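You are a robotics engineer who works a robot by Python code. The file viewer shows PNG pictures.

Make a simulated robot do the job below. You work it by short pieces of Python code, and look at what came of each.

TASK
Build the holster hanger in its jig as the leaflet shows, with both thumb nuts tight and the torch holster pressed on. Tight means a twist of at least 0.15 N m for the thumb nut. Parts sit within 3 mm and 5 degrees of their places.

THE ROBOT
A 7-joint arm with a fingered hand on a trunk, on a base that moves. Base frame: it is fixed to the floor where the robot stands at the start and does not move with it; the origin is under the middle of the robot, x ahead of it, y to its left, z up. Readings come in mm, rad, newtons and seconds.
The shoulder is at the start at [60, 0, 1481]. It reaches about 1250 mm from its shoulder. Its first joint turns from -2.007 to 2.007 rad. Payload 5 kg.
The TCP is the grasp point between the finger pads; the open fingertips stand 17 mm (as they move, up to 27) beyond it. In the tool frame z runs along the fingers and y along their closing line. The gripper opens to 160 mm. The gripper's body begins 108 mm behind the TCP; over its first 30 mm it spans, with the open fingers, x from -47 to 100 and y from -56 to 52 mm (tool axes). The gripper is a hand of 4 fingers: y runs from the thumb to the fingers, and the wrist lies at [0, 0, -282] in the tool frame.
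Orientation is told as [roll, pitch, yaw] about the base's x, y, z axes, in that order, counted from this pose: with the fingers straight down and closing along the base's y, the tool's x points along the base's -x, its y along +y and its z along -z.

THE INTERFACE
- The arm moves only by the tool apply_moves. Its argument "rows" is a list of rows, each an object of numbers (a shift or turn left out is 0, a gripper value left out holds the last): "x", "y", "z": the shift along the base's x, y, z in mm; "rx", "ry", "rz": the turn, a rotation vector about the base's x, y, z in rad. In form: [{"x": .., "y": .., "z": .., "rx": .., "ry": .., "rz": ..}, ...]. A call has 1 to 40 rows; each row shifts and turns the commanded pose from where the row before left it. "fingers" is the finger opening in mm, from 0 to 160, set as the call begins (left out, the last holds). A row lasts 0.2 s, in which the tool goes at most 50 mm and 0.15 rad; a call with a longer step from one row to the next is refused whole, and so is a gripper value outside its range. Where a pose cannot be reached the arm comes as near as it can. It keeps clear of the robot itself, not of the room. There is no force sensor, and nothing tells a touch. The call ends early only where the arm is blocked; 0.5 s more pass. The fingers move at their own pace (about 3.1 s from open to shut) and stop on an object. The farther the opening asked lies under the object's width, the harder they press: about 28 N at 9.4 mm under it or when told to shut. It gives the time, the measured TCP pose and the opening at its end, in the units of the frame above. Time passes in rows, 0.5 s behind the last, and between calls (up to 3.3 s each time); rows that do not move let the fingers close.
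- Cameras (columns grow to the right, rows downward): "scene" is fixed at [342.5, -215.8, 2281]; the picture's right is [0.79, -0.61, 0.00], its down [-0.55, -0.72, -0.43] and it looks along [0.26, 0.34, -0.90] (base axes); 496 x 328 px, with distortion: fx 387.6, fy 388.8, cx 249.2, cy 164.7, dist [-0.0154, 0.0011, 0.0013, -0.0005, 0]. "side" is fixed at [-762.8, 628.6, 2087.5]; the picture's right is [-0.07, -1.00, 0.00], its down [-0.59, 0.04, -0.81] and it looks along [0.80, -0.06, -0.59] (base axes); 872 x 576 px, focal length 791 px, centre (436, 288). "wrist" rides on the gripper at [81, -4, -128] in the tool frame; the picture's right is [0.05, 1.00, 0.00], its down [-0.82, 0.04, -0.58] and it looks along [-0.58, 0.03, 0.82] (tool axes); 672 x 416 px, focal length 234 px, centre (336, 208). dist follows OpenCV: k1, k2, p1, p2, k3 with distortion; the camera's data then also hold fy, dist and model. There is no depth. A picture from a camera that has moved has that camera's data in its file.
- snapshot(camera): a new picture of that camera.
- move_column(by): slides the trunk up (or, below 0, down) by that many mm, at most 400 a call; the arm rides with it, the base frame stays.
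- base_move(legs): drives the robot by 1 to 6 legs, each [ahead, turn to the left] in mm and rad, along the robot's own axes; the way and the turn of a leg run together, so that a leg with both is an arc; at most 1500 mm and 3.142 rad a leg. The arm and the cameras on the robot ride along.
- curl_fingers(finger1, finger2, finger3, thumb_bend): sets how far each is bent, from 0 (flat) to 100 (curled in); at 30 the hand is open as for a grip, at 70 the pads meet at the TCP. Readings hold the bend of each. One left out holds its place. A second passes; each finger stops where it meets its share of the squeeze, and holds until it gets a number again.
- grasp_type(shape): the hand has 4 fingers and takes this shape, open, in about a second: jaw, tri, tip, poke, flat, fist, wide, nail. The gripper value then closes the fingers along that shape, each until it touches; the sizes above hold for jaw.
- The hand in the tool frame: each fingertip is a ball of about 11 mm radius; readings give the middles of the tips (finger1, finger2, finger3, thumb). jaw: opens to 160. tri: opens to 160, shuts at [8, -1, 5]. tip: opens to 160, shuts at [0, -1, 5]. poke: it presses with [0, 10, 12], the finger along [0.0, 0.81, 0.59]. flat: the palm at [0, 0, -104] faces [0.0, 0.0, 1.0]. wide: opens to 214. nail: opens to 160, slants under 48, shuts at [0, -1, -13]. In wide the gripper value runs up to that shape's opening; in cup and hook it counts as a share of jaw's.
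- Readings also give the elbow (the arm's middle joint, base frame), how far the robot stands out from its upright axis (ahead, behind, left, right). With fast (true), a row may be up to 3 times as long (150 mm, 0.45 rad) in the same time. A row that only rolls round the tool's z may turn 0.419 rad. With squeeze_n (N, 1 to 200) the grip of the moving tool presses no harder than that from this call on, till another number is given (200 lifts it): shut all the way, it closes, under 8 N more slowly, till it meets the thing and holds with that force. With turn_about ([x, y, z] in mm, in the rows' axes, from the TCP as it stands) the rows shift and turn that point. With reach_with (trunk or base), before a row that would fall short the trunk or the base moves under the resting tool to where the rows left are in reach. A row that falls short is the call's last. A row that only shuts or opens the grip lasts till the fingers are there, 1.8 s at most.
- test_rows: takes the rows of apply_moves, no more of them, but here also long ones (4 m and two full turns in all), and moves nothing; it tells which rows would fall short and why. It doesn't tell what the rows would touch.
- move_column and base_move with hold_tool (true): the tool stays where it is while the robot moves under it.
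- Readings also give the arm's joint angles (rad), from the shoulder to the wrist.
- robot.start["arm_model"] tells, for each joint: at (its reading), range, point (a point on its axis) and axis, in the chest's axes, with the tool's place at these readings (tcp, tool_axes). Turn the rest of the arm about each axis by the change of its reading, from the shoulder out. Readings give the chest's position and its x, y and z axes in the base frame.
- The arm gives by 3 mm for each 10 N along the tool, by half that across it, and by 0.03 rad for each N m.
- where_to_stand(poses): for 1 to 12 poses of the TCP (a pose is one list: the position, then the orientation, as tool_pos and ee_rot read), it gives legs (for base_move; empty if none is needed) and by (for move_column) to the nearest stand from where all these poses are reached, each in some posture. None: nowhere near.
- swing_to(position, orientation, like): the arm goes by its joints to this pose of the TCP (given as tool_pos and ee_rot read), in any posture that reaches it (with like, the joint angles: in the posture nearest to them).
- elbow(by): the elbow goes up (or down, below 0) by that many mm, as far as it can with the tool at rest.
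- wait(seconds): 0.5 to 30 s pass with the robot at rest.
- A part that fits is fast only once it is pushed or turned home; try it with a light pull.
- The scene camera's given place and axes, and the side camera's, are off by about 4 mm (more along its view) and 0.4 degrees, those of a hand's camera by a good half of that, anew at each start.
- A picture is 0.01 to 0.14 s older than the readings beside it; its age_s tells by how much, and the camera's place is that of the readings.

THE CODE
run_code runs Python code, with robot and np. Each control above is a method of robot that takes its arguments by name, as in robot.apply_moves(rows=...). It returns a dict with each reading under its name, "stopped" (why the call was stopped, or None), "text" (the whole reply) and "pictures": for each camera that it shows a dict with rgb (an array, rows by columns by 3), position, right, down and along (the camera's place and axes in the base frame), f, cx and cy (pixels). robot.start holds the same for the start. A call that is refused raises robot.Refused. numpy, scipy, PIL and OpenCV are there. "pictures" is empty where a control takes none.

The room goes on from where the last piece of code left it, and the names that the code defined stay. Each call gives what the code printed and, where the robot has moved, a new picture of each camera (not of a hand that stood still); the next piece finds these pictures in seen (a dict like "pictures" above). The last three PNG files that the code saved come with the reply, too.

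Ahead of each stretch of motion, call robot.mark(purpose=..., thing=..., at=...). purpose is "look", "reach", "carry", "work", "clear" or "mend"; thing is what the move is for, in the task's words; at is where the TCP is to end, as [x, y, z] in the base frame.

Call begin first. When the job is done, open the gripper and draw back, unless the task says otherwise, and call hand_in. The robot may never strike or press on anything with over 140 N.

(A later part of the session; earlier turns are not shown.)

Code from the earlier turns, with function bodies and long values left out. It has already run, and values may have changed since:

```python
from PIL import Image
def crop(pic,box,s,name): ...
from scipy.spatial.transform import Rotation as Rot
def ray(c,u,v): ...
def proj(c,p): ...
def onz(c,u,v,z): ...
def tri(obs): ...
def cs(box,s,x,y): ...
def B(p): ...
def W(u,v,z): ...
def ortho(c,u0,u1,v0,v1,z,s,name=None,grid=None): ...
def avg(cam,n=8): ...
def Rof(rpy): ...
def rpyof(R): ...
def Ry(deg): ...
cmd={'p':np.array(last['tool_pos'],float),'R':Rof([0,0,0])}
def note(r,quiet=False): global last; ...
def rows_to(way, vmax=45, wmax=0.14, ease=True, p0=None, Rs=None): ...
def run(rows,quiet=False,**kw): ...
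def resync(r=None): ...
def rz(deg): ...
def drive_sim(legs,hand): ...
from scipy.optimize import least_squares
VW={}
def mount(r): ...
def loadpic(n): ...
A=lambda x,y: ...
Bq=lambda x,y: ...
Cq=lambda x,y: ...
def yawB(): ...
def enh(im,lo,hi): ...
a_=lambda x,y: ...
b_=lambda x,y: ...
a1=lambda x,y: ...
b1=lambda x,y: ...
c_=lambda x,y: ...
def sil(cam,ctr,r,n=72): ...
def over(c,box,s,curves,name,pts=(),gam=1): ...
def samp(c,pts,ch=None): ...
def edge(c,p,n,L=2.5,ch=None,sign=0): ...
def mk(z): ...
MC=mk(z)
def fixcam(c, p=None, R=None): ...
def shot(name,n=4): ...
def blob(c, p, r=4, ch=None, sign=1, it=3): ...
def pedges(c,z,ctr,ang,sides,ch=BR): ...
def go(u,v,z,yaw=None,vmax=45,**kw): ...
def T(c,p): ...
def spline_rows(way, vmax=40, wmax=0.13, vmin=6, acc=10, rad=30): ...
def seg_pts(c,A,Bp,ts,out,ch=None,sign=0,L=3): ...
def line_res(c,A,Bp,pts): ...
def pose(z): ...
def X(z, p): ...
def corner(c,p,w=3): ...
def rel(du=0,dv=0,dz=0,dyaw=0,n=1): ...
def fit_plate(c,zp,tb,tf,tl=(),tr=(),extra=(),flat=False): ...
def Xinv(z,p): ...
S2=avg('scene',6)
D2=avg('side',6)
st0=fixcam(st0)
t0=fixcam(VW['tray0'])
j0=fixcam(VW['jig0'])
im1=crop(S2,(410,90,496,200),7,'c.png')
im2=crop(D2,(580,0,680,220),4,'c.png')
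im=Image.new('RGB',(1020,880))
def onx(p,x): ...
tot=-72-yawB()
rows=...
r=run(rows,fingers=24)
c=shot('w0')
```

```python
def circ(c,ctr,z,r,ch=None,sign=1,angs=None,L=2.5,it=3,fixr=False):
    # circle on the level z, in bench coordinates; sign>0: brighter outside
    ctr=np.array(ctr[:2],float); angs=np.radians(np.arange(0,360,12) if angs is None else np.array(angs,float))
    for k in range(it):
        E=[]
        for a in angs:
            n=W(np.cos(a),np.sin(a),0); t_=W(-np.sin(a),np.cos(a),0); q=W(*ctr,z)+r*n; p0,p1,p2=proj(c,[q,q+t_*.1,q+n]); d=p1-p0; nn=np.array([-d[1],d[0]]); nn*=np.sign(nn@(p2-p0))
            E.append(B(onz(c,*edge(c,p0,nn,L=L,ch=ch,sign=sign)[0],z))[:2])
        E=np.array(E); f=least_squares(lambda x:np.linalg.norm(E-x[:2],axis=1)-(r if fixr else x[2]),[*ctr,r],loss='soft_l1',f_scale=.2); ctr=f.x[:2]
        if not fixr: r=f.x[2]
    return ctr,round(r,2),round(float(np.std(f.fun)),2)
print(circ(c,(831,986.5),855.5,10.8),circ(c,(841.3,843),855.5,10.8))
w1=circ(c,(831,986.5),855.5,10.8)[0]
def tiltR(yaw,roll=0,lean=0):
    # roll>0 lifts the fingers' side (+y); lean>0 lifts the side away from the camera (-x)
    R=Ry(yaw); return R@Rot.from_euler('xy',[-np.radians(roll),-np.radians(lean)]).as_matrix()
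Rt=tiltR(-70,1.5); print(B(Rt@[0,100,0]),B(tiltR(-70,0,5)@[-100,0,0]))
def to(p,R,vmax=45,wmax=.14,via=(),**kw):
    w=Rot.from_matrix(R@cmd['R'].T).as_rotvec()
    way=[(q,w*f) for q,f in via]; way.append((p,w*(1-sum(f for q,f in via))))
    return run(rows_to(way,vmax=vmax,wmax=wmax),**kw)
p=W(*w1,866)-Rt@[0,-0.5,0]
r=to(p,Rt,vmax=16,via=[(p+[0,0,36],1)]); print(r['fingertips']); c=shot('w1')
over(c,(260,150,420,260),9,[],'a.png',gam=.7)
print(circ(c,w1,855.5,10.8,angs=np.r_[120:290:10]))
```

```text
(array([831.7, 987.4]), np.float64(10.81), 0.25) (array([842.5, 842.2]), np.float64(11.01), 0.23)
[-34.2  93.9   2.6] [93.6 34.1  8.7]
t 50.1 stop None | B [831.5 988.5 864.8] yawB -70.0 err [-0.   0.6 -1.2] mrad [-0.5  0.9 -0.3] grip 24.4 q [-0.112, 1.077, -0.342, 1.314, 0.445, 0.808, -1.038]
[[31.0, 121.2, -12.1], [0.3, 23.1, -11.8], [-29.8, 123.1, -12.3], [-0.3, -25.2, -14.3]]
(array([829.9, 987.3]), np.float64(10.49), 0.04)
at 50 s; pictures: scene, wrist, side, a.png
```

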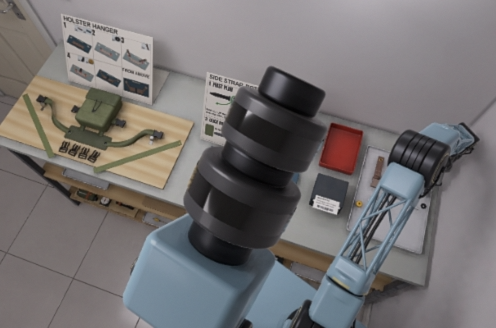

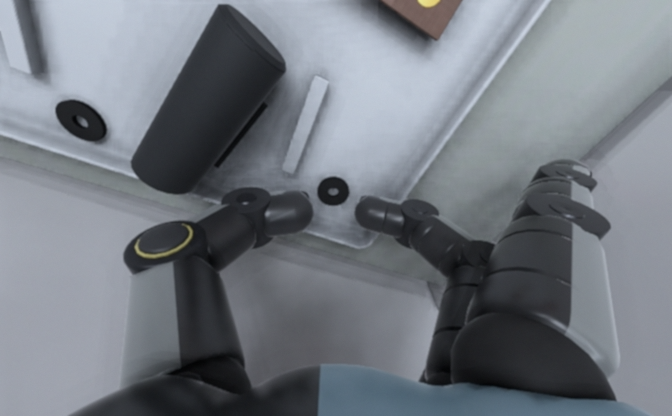

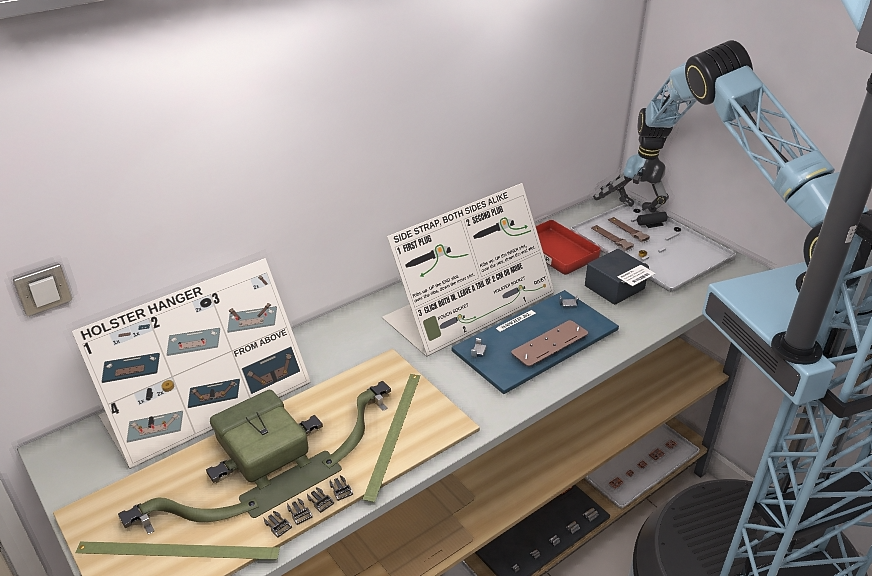

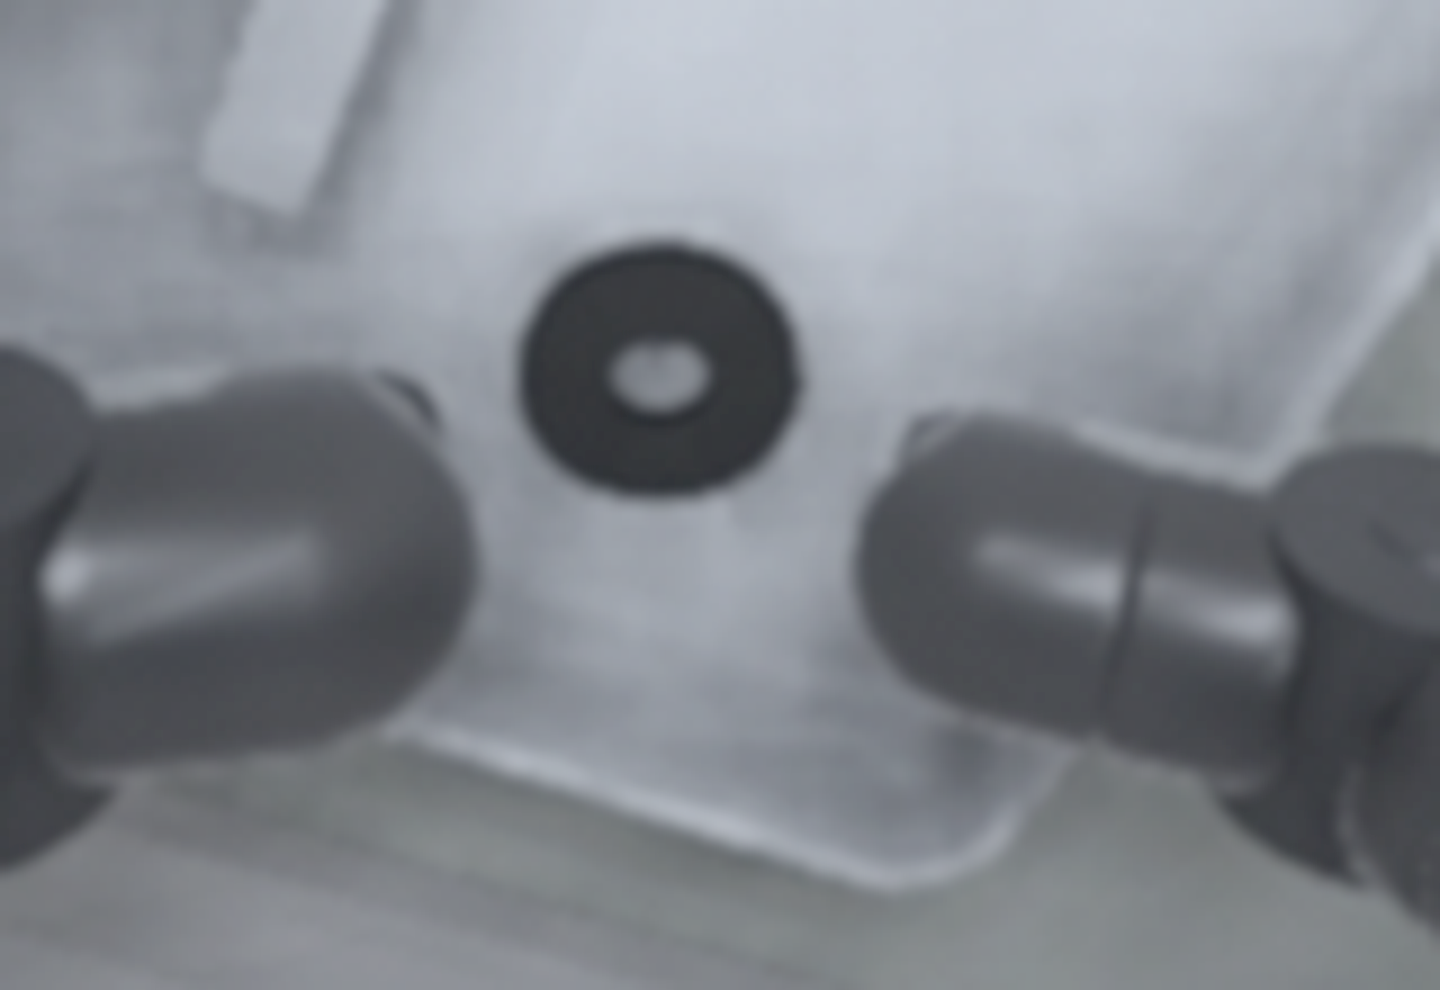

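```python
w0=fixcam(VW['w0'])
for z in (853,855,857):
    a=[circ(cc,w1,z,10.8) for cc in (w0,c)]; b=[circ(cc,(842.5,842.2),z,10.8,L=4) for cc in (w0,c)]
    print(z,a,b)
print(T(c,W(*circ(c,w1,855,10.6)[0],855)))
```

```text
853 [(array([832.8, 988.3]), np.float64(10.94), 0.26), (array([832.2, 988.3]), np.float64(11.37), 0.25)] [(array([843.7, 841.4]), np.float64(11.15), 0.23), (array([843.2, 839.3]), np.float64(11.95), 0.49)]
855 [(array([831.9, 987.6]), np.float64(10.84), 0.25), (array([831.1, 987.8]), np.float64(11.21), 0.25)] [(array([842.8, 842. ]), np.float64(11.04), 0.23), (array([841.9, 841. ]), np.float64(11.78), 0.48)]
857 [(array([831. , 986.9]), np.float64(10.73), 0.25), (array([830. , 987.3]), np.float64(11.05), 0.25)] [(array([841.8, 842.7]), np.float64(10.93), 0.23), (array([840.6, 842.6]), np.float64(11.61), 0.47)]
[ 0.4 -0.2 11. ]
at 50 s; pictures: none, as the robot has not moved
```

```python
p=W(830.9,987.6,854.3)-Rt@[0,-0.6,0]
r=run(rows_to([(p,rz(0))],vmax=4.5,ease=False)); print(r['fingertips']); c=shot('w2')
over(c,(260,150,420,260),9,[],'a.png',gam=.7)
for z in (855,856,857): x=circ(c,(831,987.6),z,11,angs=np.r_[160:245:10,-20:65:10]); print(z,x,T(c,W(*x[0],z)))
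```

```text
t 50.9 stop None | B [831.1 989.2 857. ] yawB -70.1 err [0.4 1.1 2.7] mrad [ 4.3 -0.6 -1.3] grip 24.9 q [-0.108, 1.086, -0.333, 1.314, 0.449, 0.791, -1.042]
[[31.0, 121.2, -12.1], [0.0, 22.5, -13.5], [-29.8, 123.1, -12.3], [-0.3, -25.2, -14.3]]
855 (array([829.5, 986.5]), np.float64(11.15), 0.07) [ 1.7 -1.1 -0.7]
856 (array([828.9, 986.2]), np.float64(11.06), 0.07) [ 2.4 -1.1 -1.7]
857 (array([828.3, 986. ]), np.float64(10.97), 0.07) [ 3.  -1.2 -2.7]
at 51 s; pictures: scene, wrist, side, a.png
```

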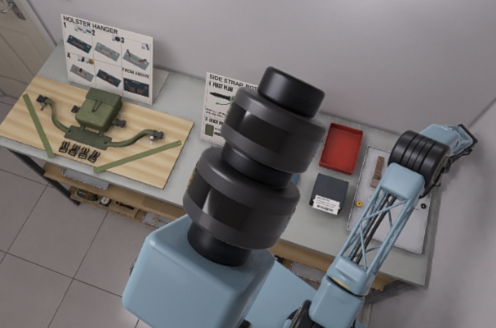

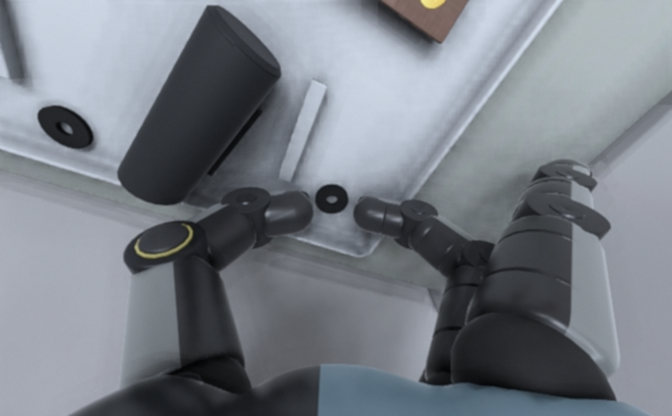

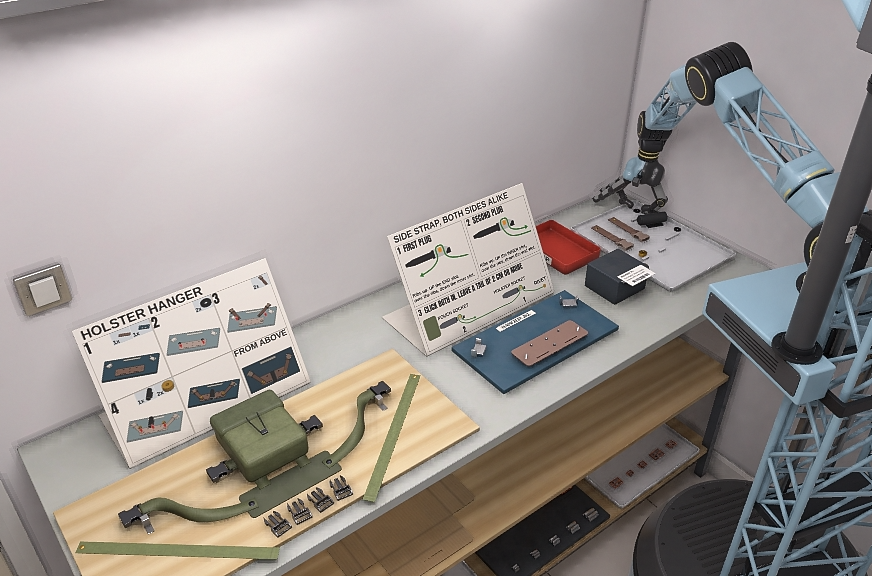

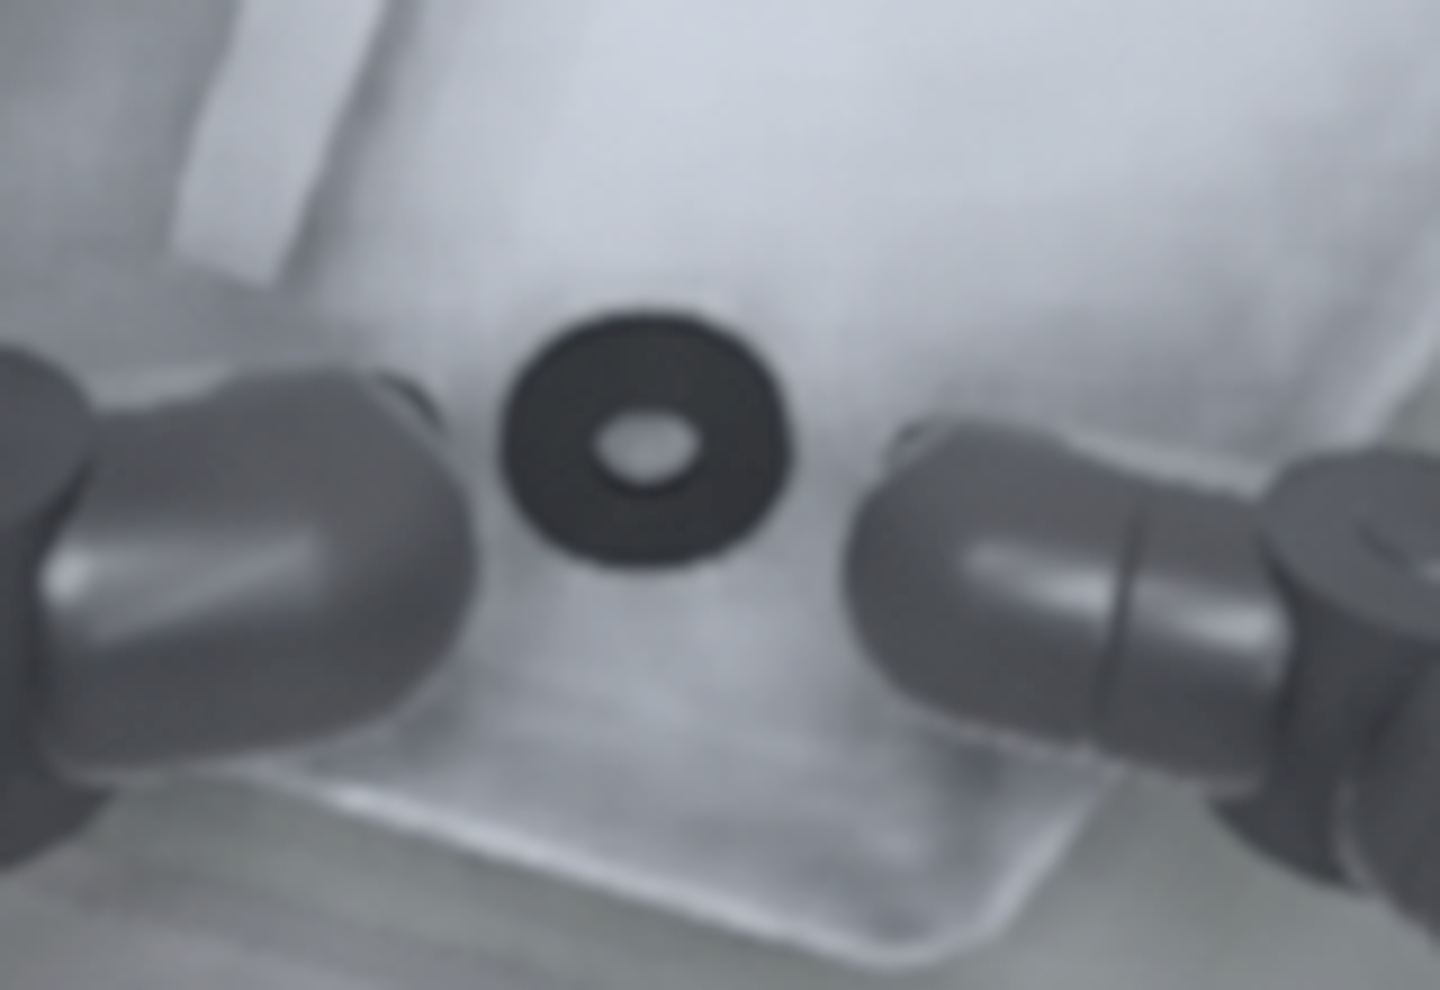

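```python
w1c=fixcam(VW['w1'])
for nm,cc in (('w0',w0),('w1',w1c),('w2',c)):
    print(nm,[circ(cc,p,856,11,L=5,it=4)[:2] for p in ((831,987.5),(841.5,842.5))])
im=Image.new('RGB',(1400,1000))
im.paste(Image.fromarray(ortho(w1c,760,900,900,1060,856,5,None,10)),(0,0)); im.paste(Image.fromarray(ortho(c,760,900,900,1060,856,5,None,10)),(700,0)); im.crop((0,0,1400,800)).save('a.png')
crop(c,(350,130,500,270),9,'b.png');
```

```text
w0 [(array([831.5, 987.2]), np.float64(10.79)), (array([842.3, 842.4]), np.float64(10.99))]
w1 [(array([830.5, 987.6]), np.float64(11.13)), (array([841.3, 841.8]), np.float64(11.7))]
w2 [(array([828.9, 986.2]), np.float64(10.87)), (array([839.4, 844.4]), np.float64(11.44))]
at 51 s; pictures: a.png, b.png
```

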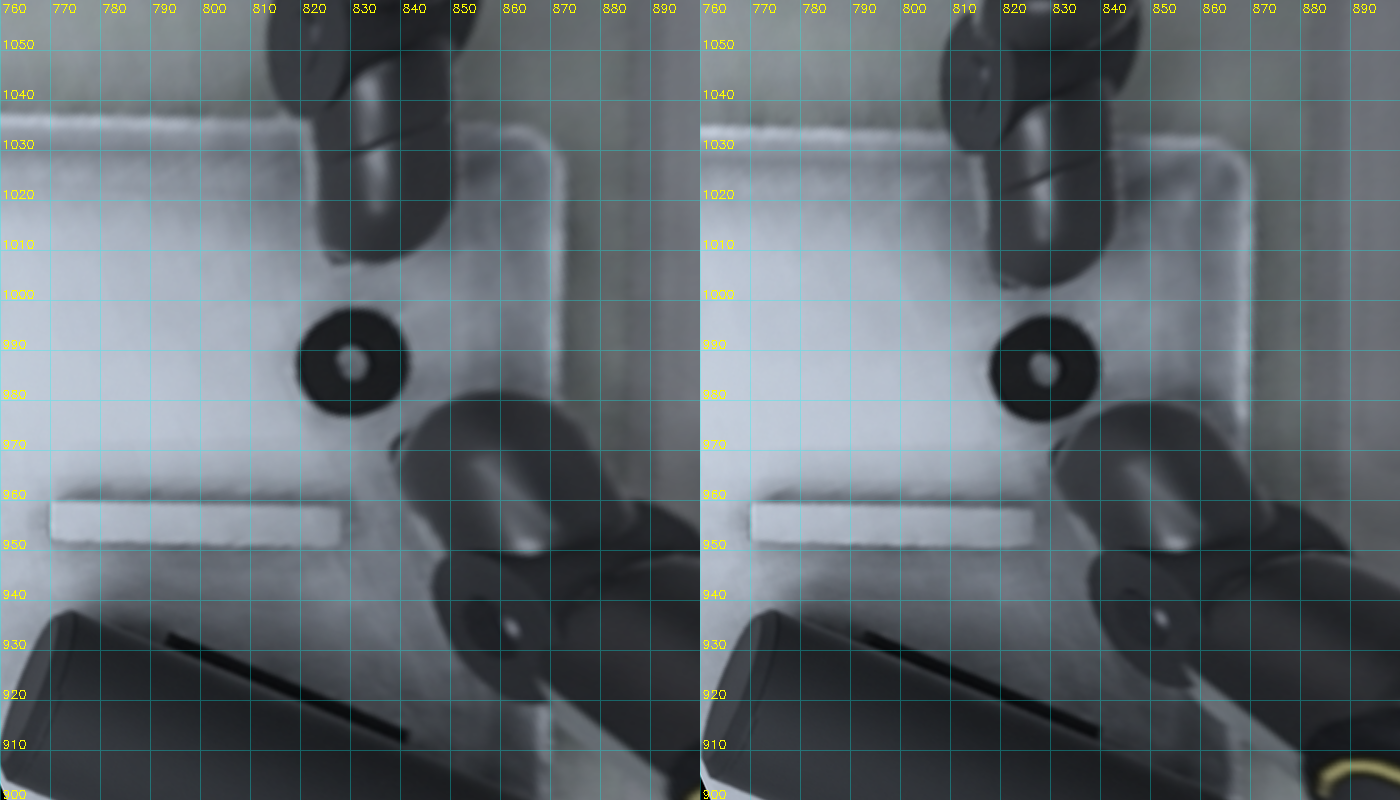

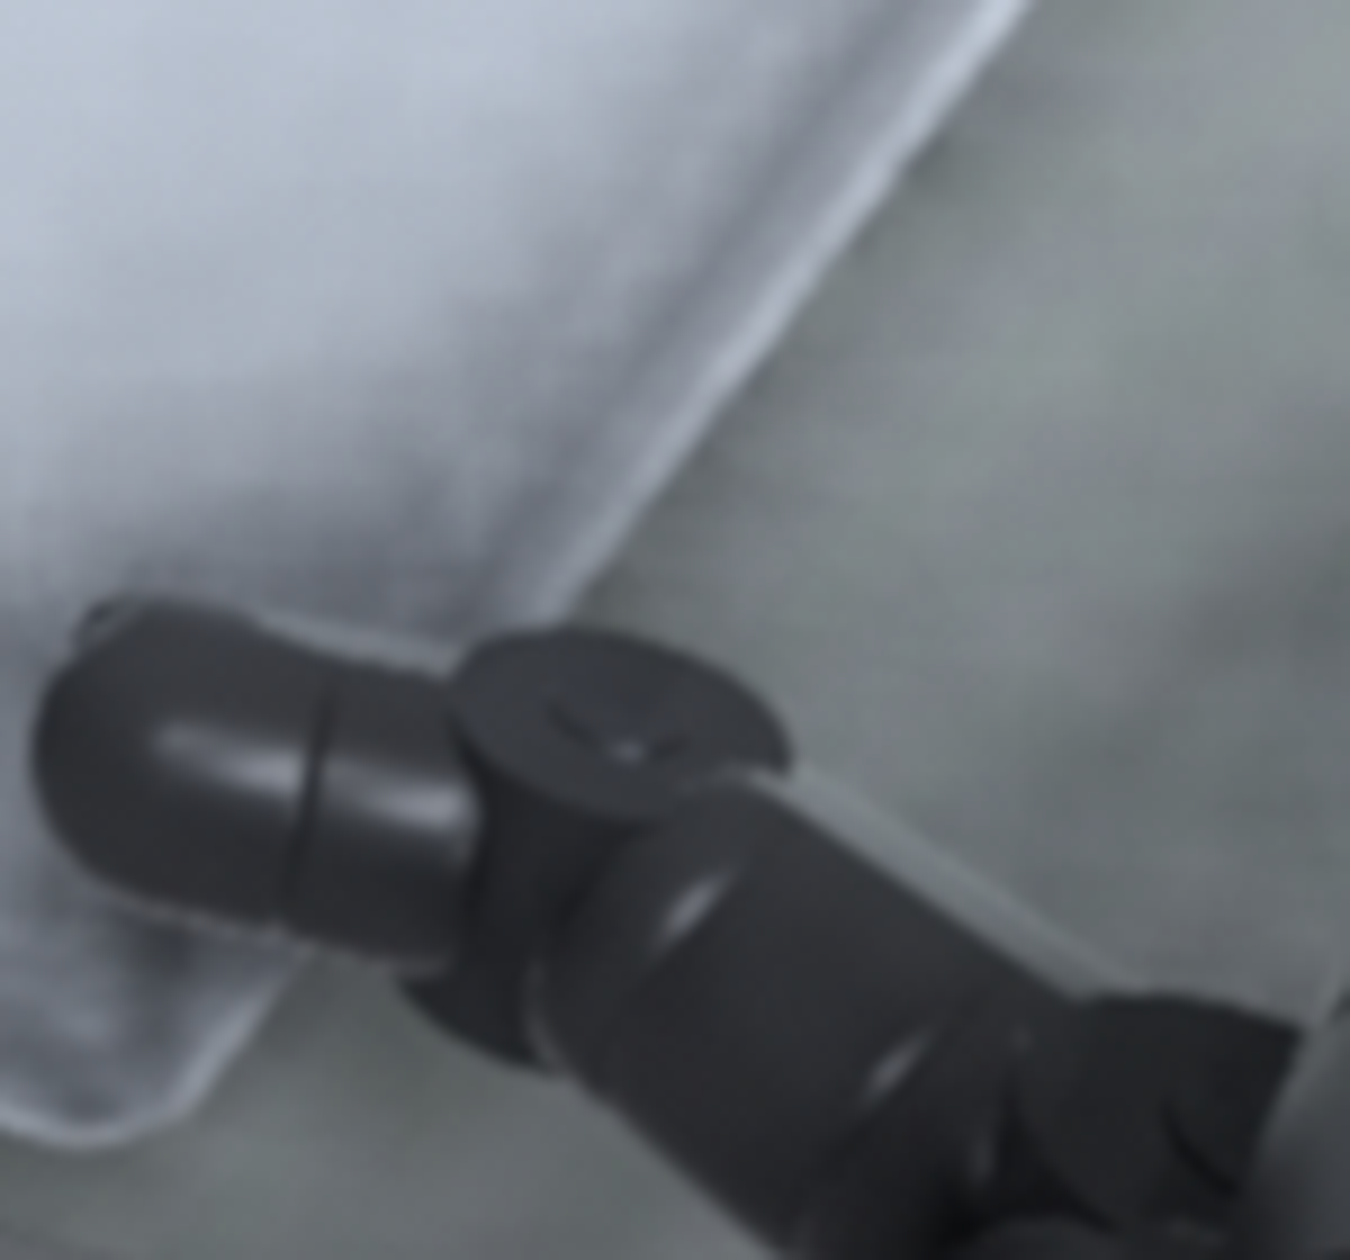

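```python
robot.mark(purpose='mend',thing='first washer (finger stood on the tray rim)',at=[float(x) for x in W(831.3,985.2,855)])
r=run(rel(0,0,6),quiet=True)
Rt=tiltR(-67,3,4); p=W(830.3,987.5,855)-Rt@[0,2.5,0]
r=to(p,Rt,vmax=2.5,wmax=.04,via=[(p+[0,0,5],1)],fingers=18); print(r['fingertips'],r['bend']); c=shot('w3')
over(c,(260,150,420,260),9,[],'a.png',gam=.7)
print([circ(c,q,856,11,L=5,it=4)[:2] for q in ((841.5,842.5),)],circ(c,(830.3,987.5),856,11,angs=np.r_[165:245:10,-15:65:10]))
```

```text
t 53.0 stop None | B [831.6 986.  855.8] yawB -66.9 err [0.3 0.8 0.9] mrad [ 1.1 -0.8  1.4] grip 17.7 q [-0.122, 1.056, -0.325, 1.389, 0.433, 0.679, -1.091]
[[29.5, 124.7, -14.7], [0.2, 18.9, -12.0], [-30.4, 125.1, -14.1], [0.1, -22.0, -13.6]] [1.0, 71.0, 2.0, 56.0]
[(array([840. , 843.1]), np.float64(11.57))] (array([829.5, 986.5]), np.float64(11.34), 0.11)
at 53 s; pictures: scene, wrist, side, a.png
```

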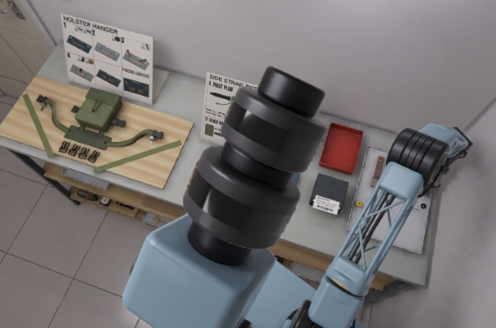

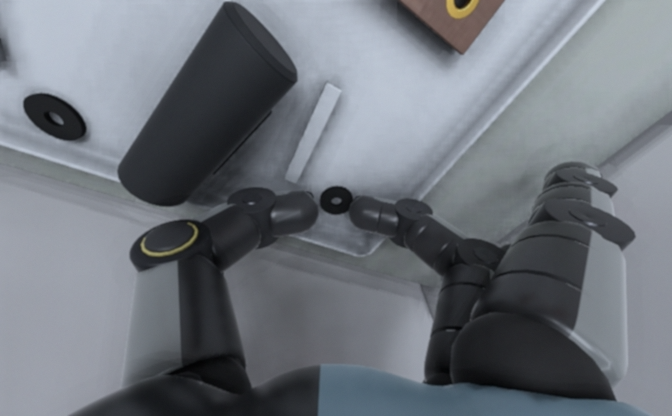

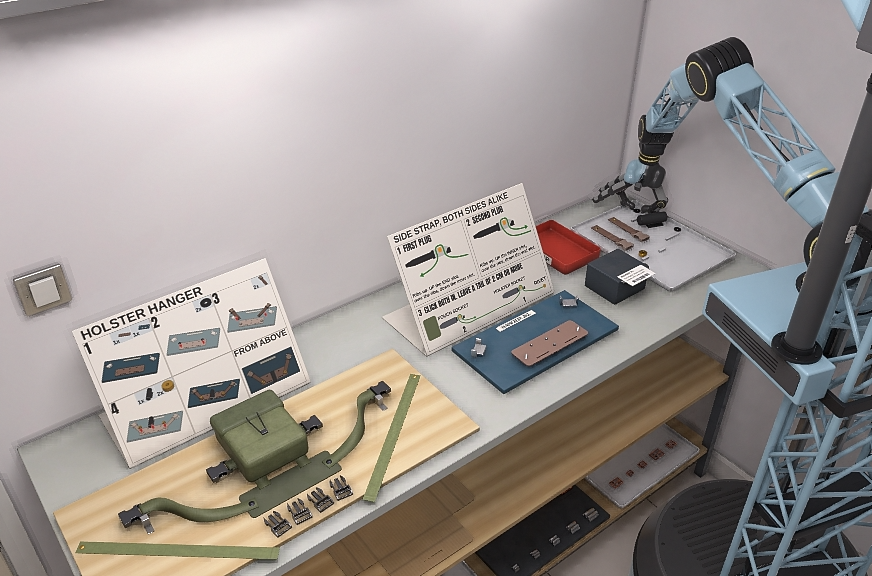

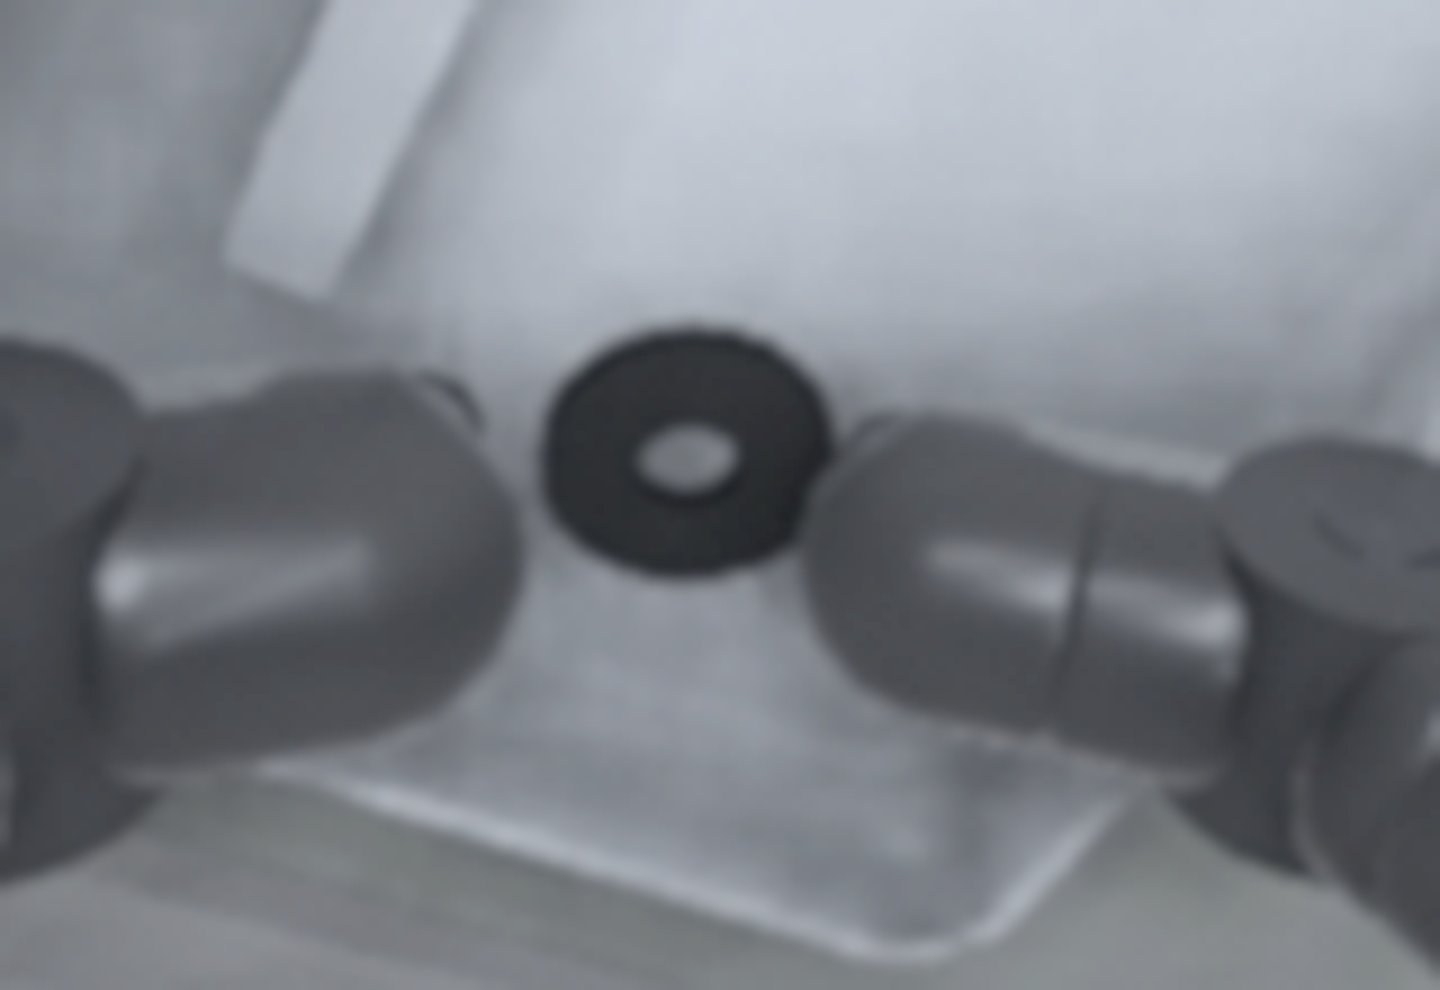

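```python
robot.mark(purpose='reach',thing='first washer',at=[float(x) for x in cmd['p']])
R2=tiltR(-67,1.3,4); piv=np.array([0,-17,0.]); p=cmd['p']+cmd['R']@piv-R2@piv
r=to(p,R2); print(r['fingertips'])
r=run(rel(n=4),fingers=6,squeeze_n=5); print(r['fingertips'],r['bend']); c=shot('w4')
over(c,(260,150,420,260),9,[],'a.png',gam=.55)
print([circ(c,q,856,11,L=5,it=4)[:2] for q in ((841.5,842.5),)])
```

```text
t 53.5 stop None | B [831.6 986.1 856.2] yawB -67.0 err [0.3 0.9 1.8] mrad [9.2 4.8 0.1] grip 18.3 q [-0.134, 1.063, -0.34, 1.374, 0.422, 0.7, -1.073]
[[29.5, 124.7, -14.7], [0.2, 18.9, -12.0], [-30.4, 125.1, -14.1], [0.1, -22.0, -13.6]]
t 55.4 stop None | B [832.4 985.9 854.8] yawB -66.9 err [1.1 0.7 0.4] mrad [2.3 3.  2.6] grip 5.9 q [-0.136, 1.066, -0.342, 1.37, 0.419, 0.705, -1.07]
[[29.6, 123.4, -14.3], [-0.1, 11.9, -12.2], [-29.5, 121.3, -12.8], [-0.4, -15.1, -13.3]] [2.0, 74.0, 3.0, 86.0]
[(array([840.6, 843.8]), np.float64(11.78))]
at 56 s; pictures: scene, wrist, side, a.png
```

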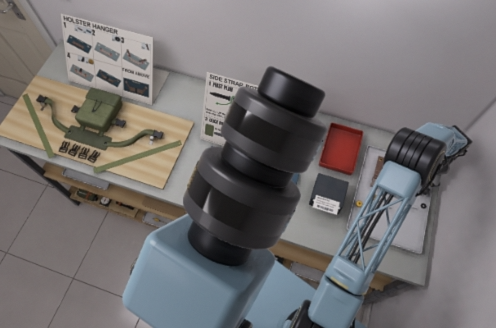

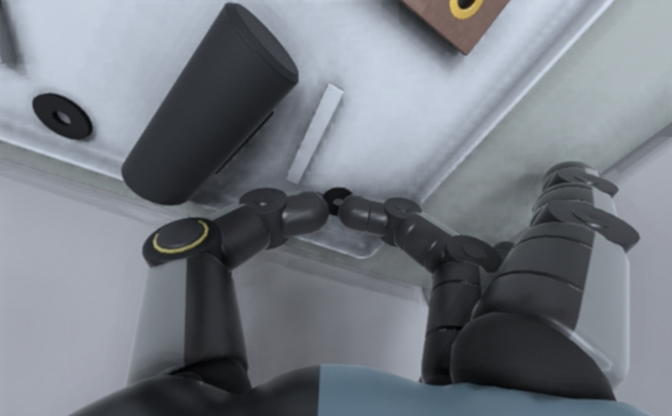

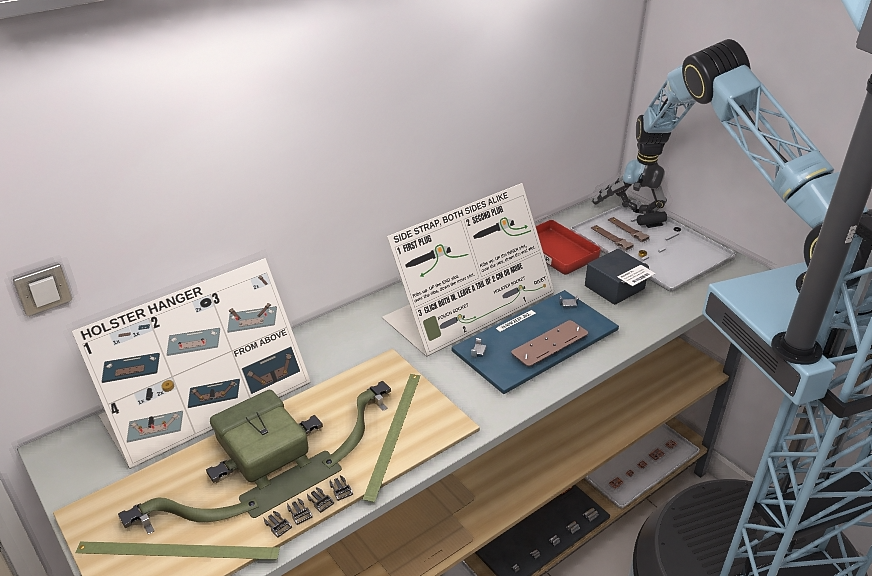

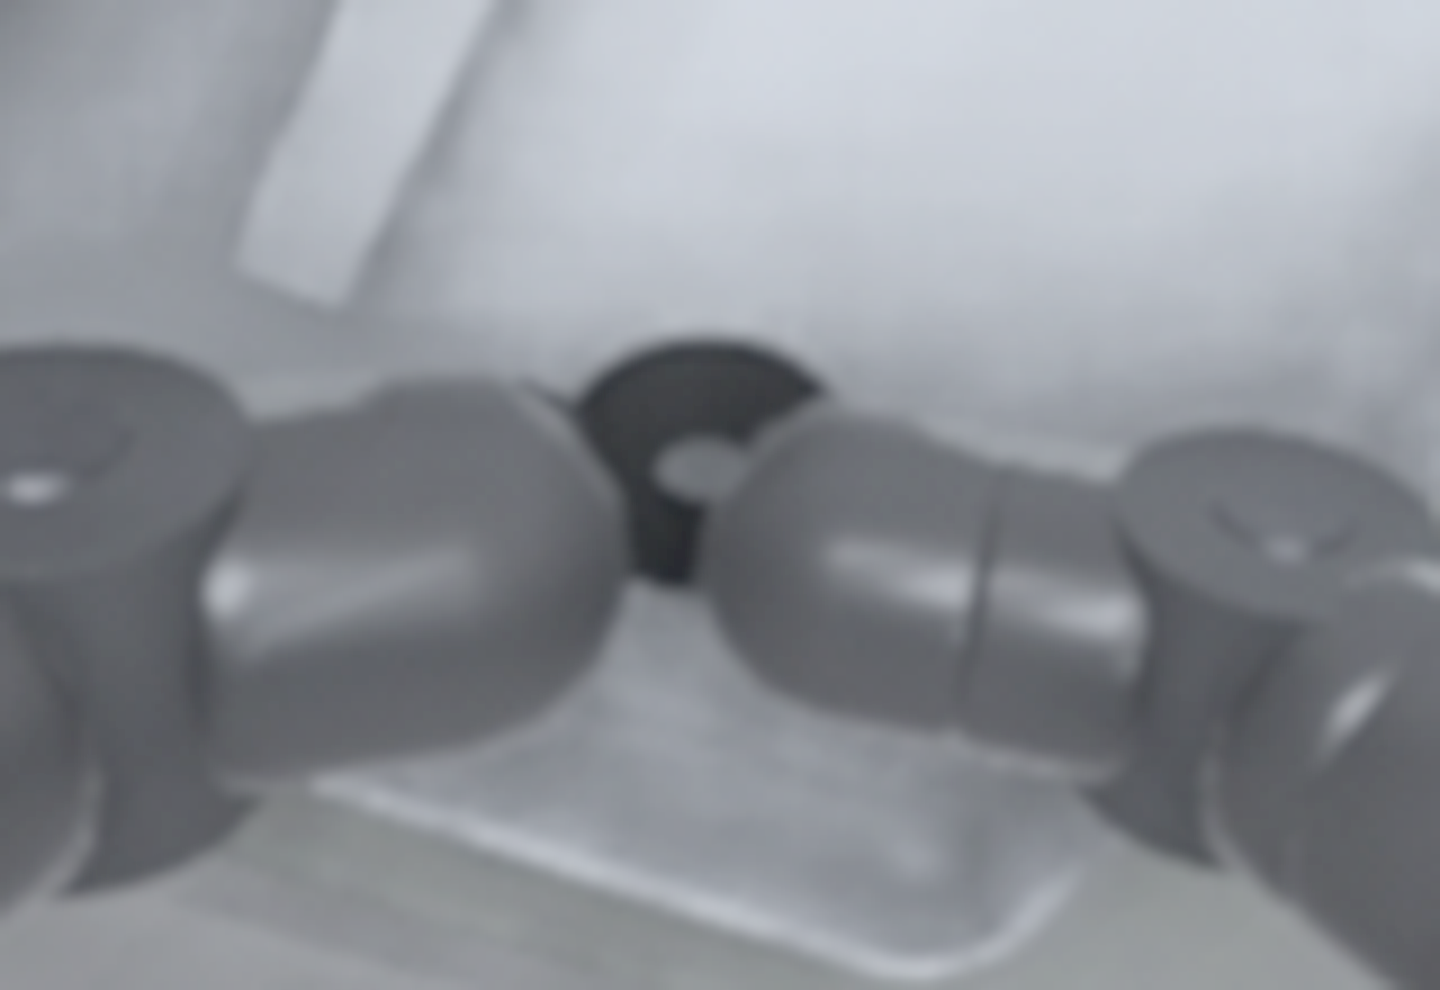

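```python
robot.mark(purpose='mend',thing='first washer (slide it away from the rim)',at=[float(x) for x in W(816,984,855)])
R2=tiltR(-45,0,3); piv=np.array([0,5,0.]); p=cmd['p']+cmd['R']@piv+W(-15,-2.5,-0.3)-R2@piv
r=to(p,R2,vmax=3,wmax=.06); print(r['fingertips'],r['bend']); c=shot('w5')
over(c,(260,150,420,260),9,[],'a.png',gam=.55)
ortho(c,760,900,900,1060,856,5,'b.png',10);
```

```text
t 57.5 stop None | B [817.8 985.  855. ] yawB -45.0 err [-0.1  1.2  0.8] mrad [ 6.1 -4.7  0.5] grip 6.6 q [-0.099, 1.049, -0.258, 1.382, 0.314, 0.695, -1.374]
[[29.3, 124.4, -15.8], [-0.4, 14.3, -10.7], [-29.7, 121.3, -12.4], [-0.4, -15.8, -11.8]] [2.0, 73.0, 3.0, 60.0]
at 58 s; pictures: scene, wrist, side, a.png, b.png
```

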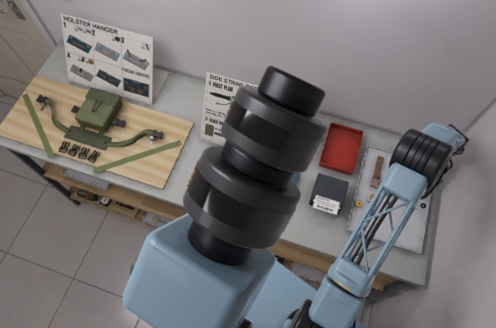

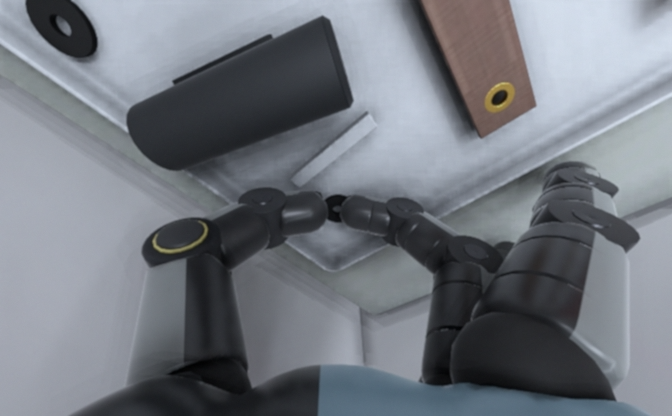

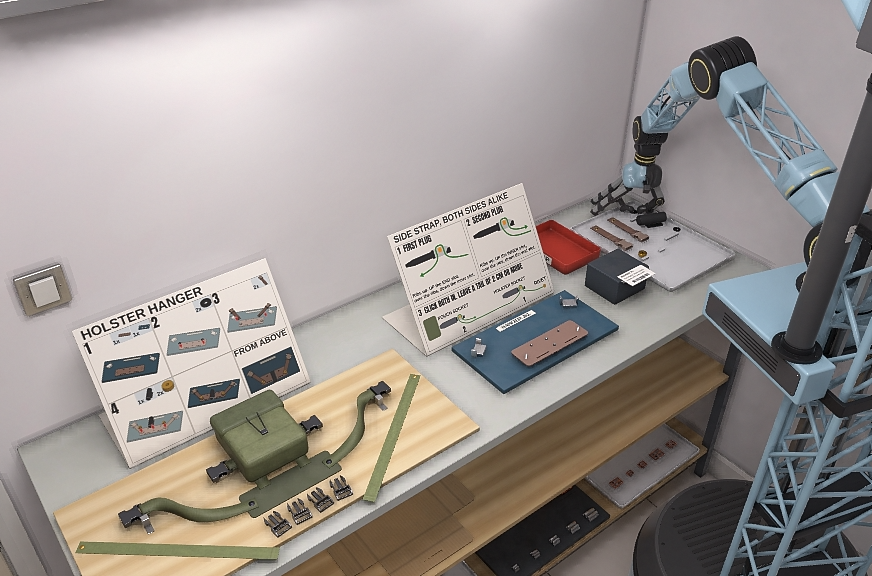

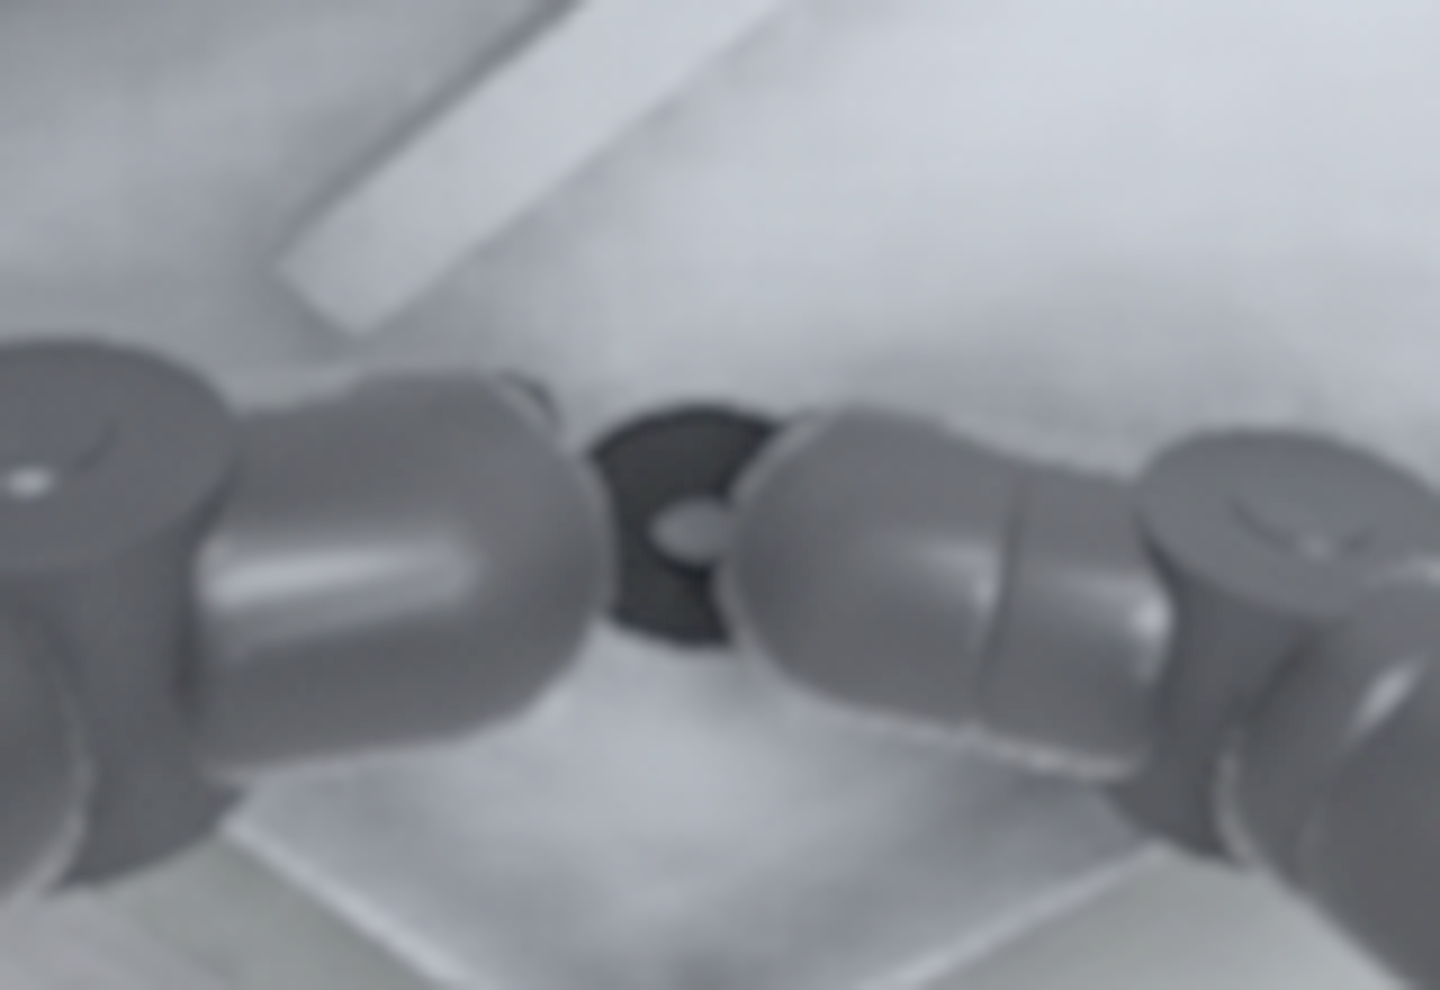

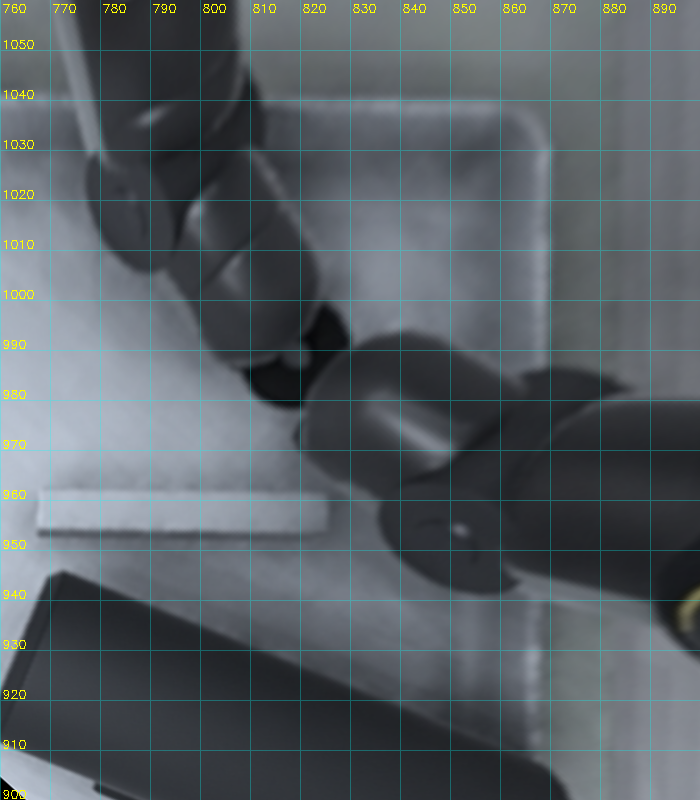

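```python
robot.mark(purpose='reach',thing='first washer',at=[float(x) for x in W(819,989,855)])
r=run(rel(0,0,4),quiet=True)
Rt=tiltR(-51,0,3); p=W(819,989,861)-Rt@[0,-0.5,0]
r=to(p,Rt,vmax=2,wmax=.04,fingers=19); print(r['fingertips'],r['bend']); c=shot('w6')
over(c,(260,150,420,260),9,[],'a.png',gam=.55)
print([circ(c,q,856,11,L=6,it=5)[:2] for q in ((840,844),(819,989))])
ortho(c,700,900,820,1060,856,4.5,'b.png',10);
```

```text
t 59.5 stop None | B [819.3 990.5 860.2] yawB -51.2 err [ 0.7  1.1 -0.8] mrad [ 5.7 -3.9 -2.8] grip 17.4 q [-0.119, 1.054, -0.286, 1.361, 0.335, 0.719, -1.274]
[[29.3, 124.4, -15.8], [-0.4, 20.2, -12.4], [-29.7, 121.3, -12.4], [1.0, -21.9, -13.9]] [2.0, 71.0, 3.0, 55.0]
[(array([840.4, 843.6]), np.float64(11.72)), (array([820. , 990.8]), np.float64(11.26))]
at 59 s; pictures: scene, wrist, side, a.png, b.png
```

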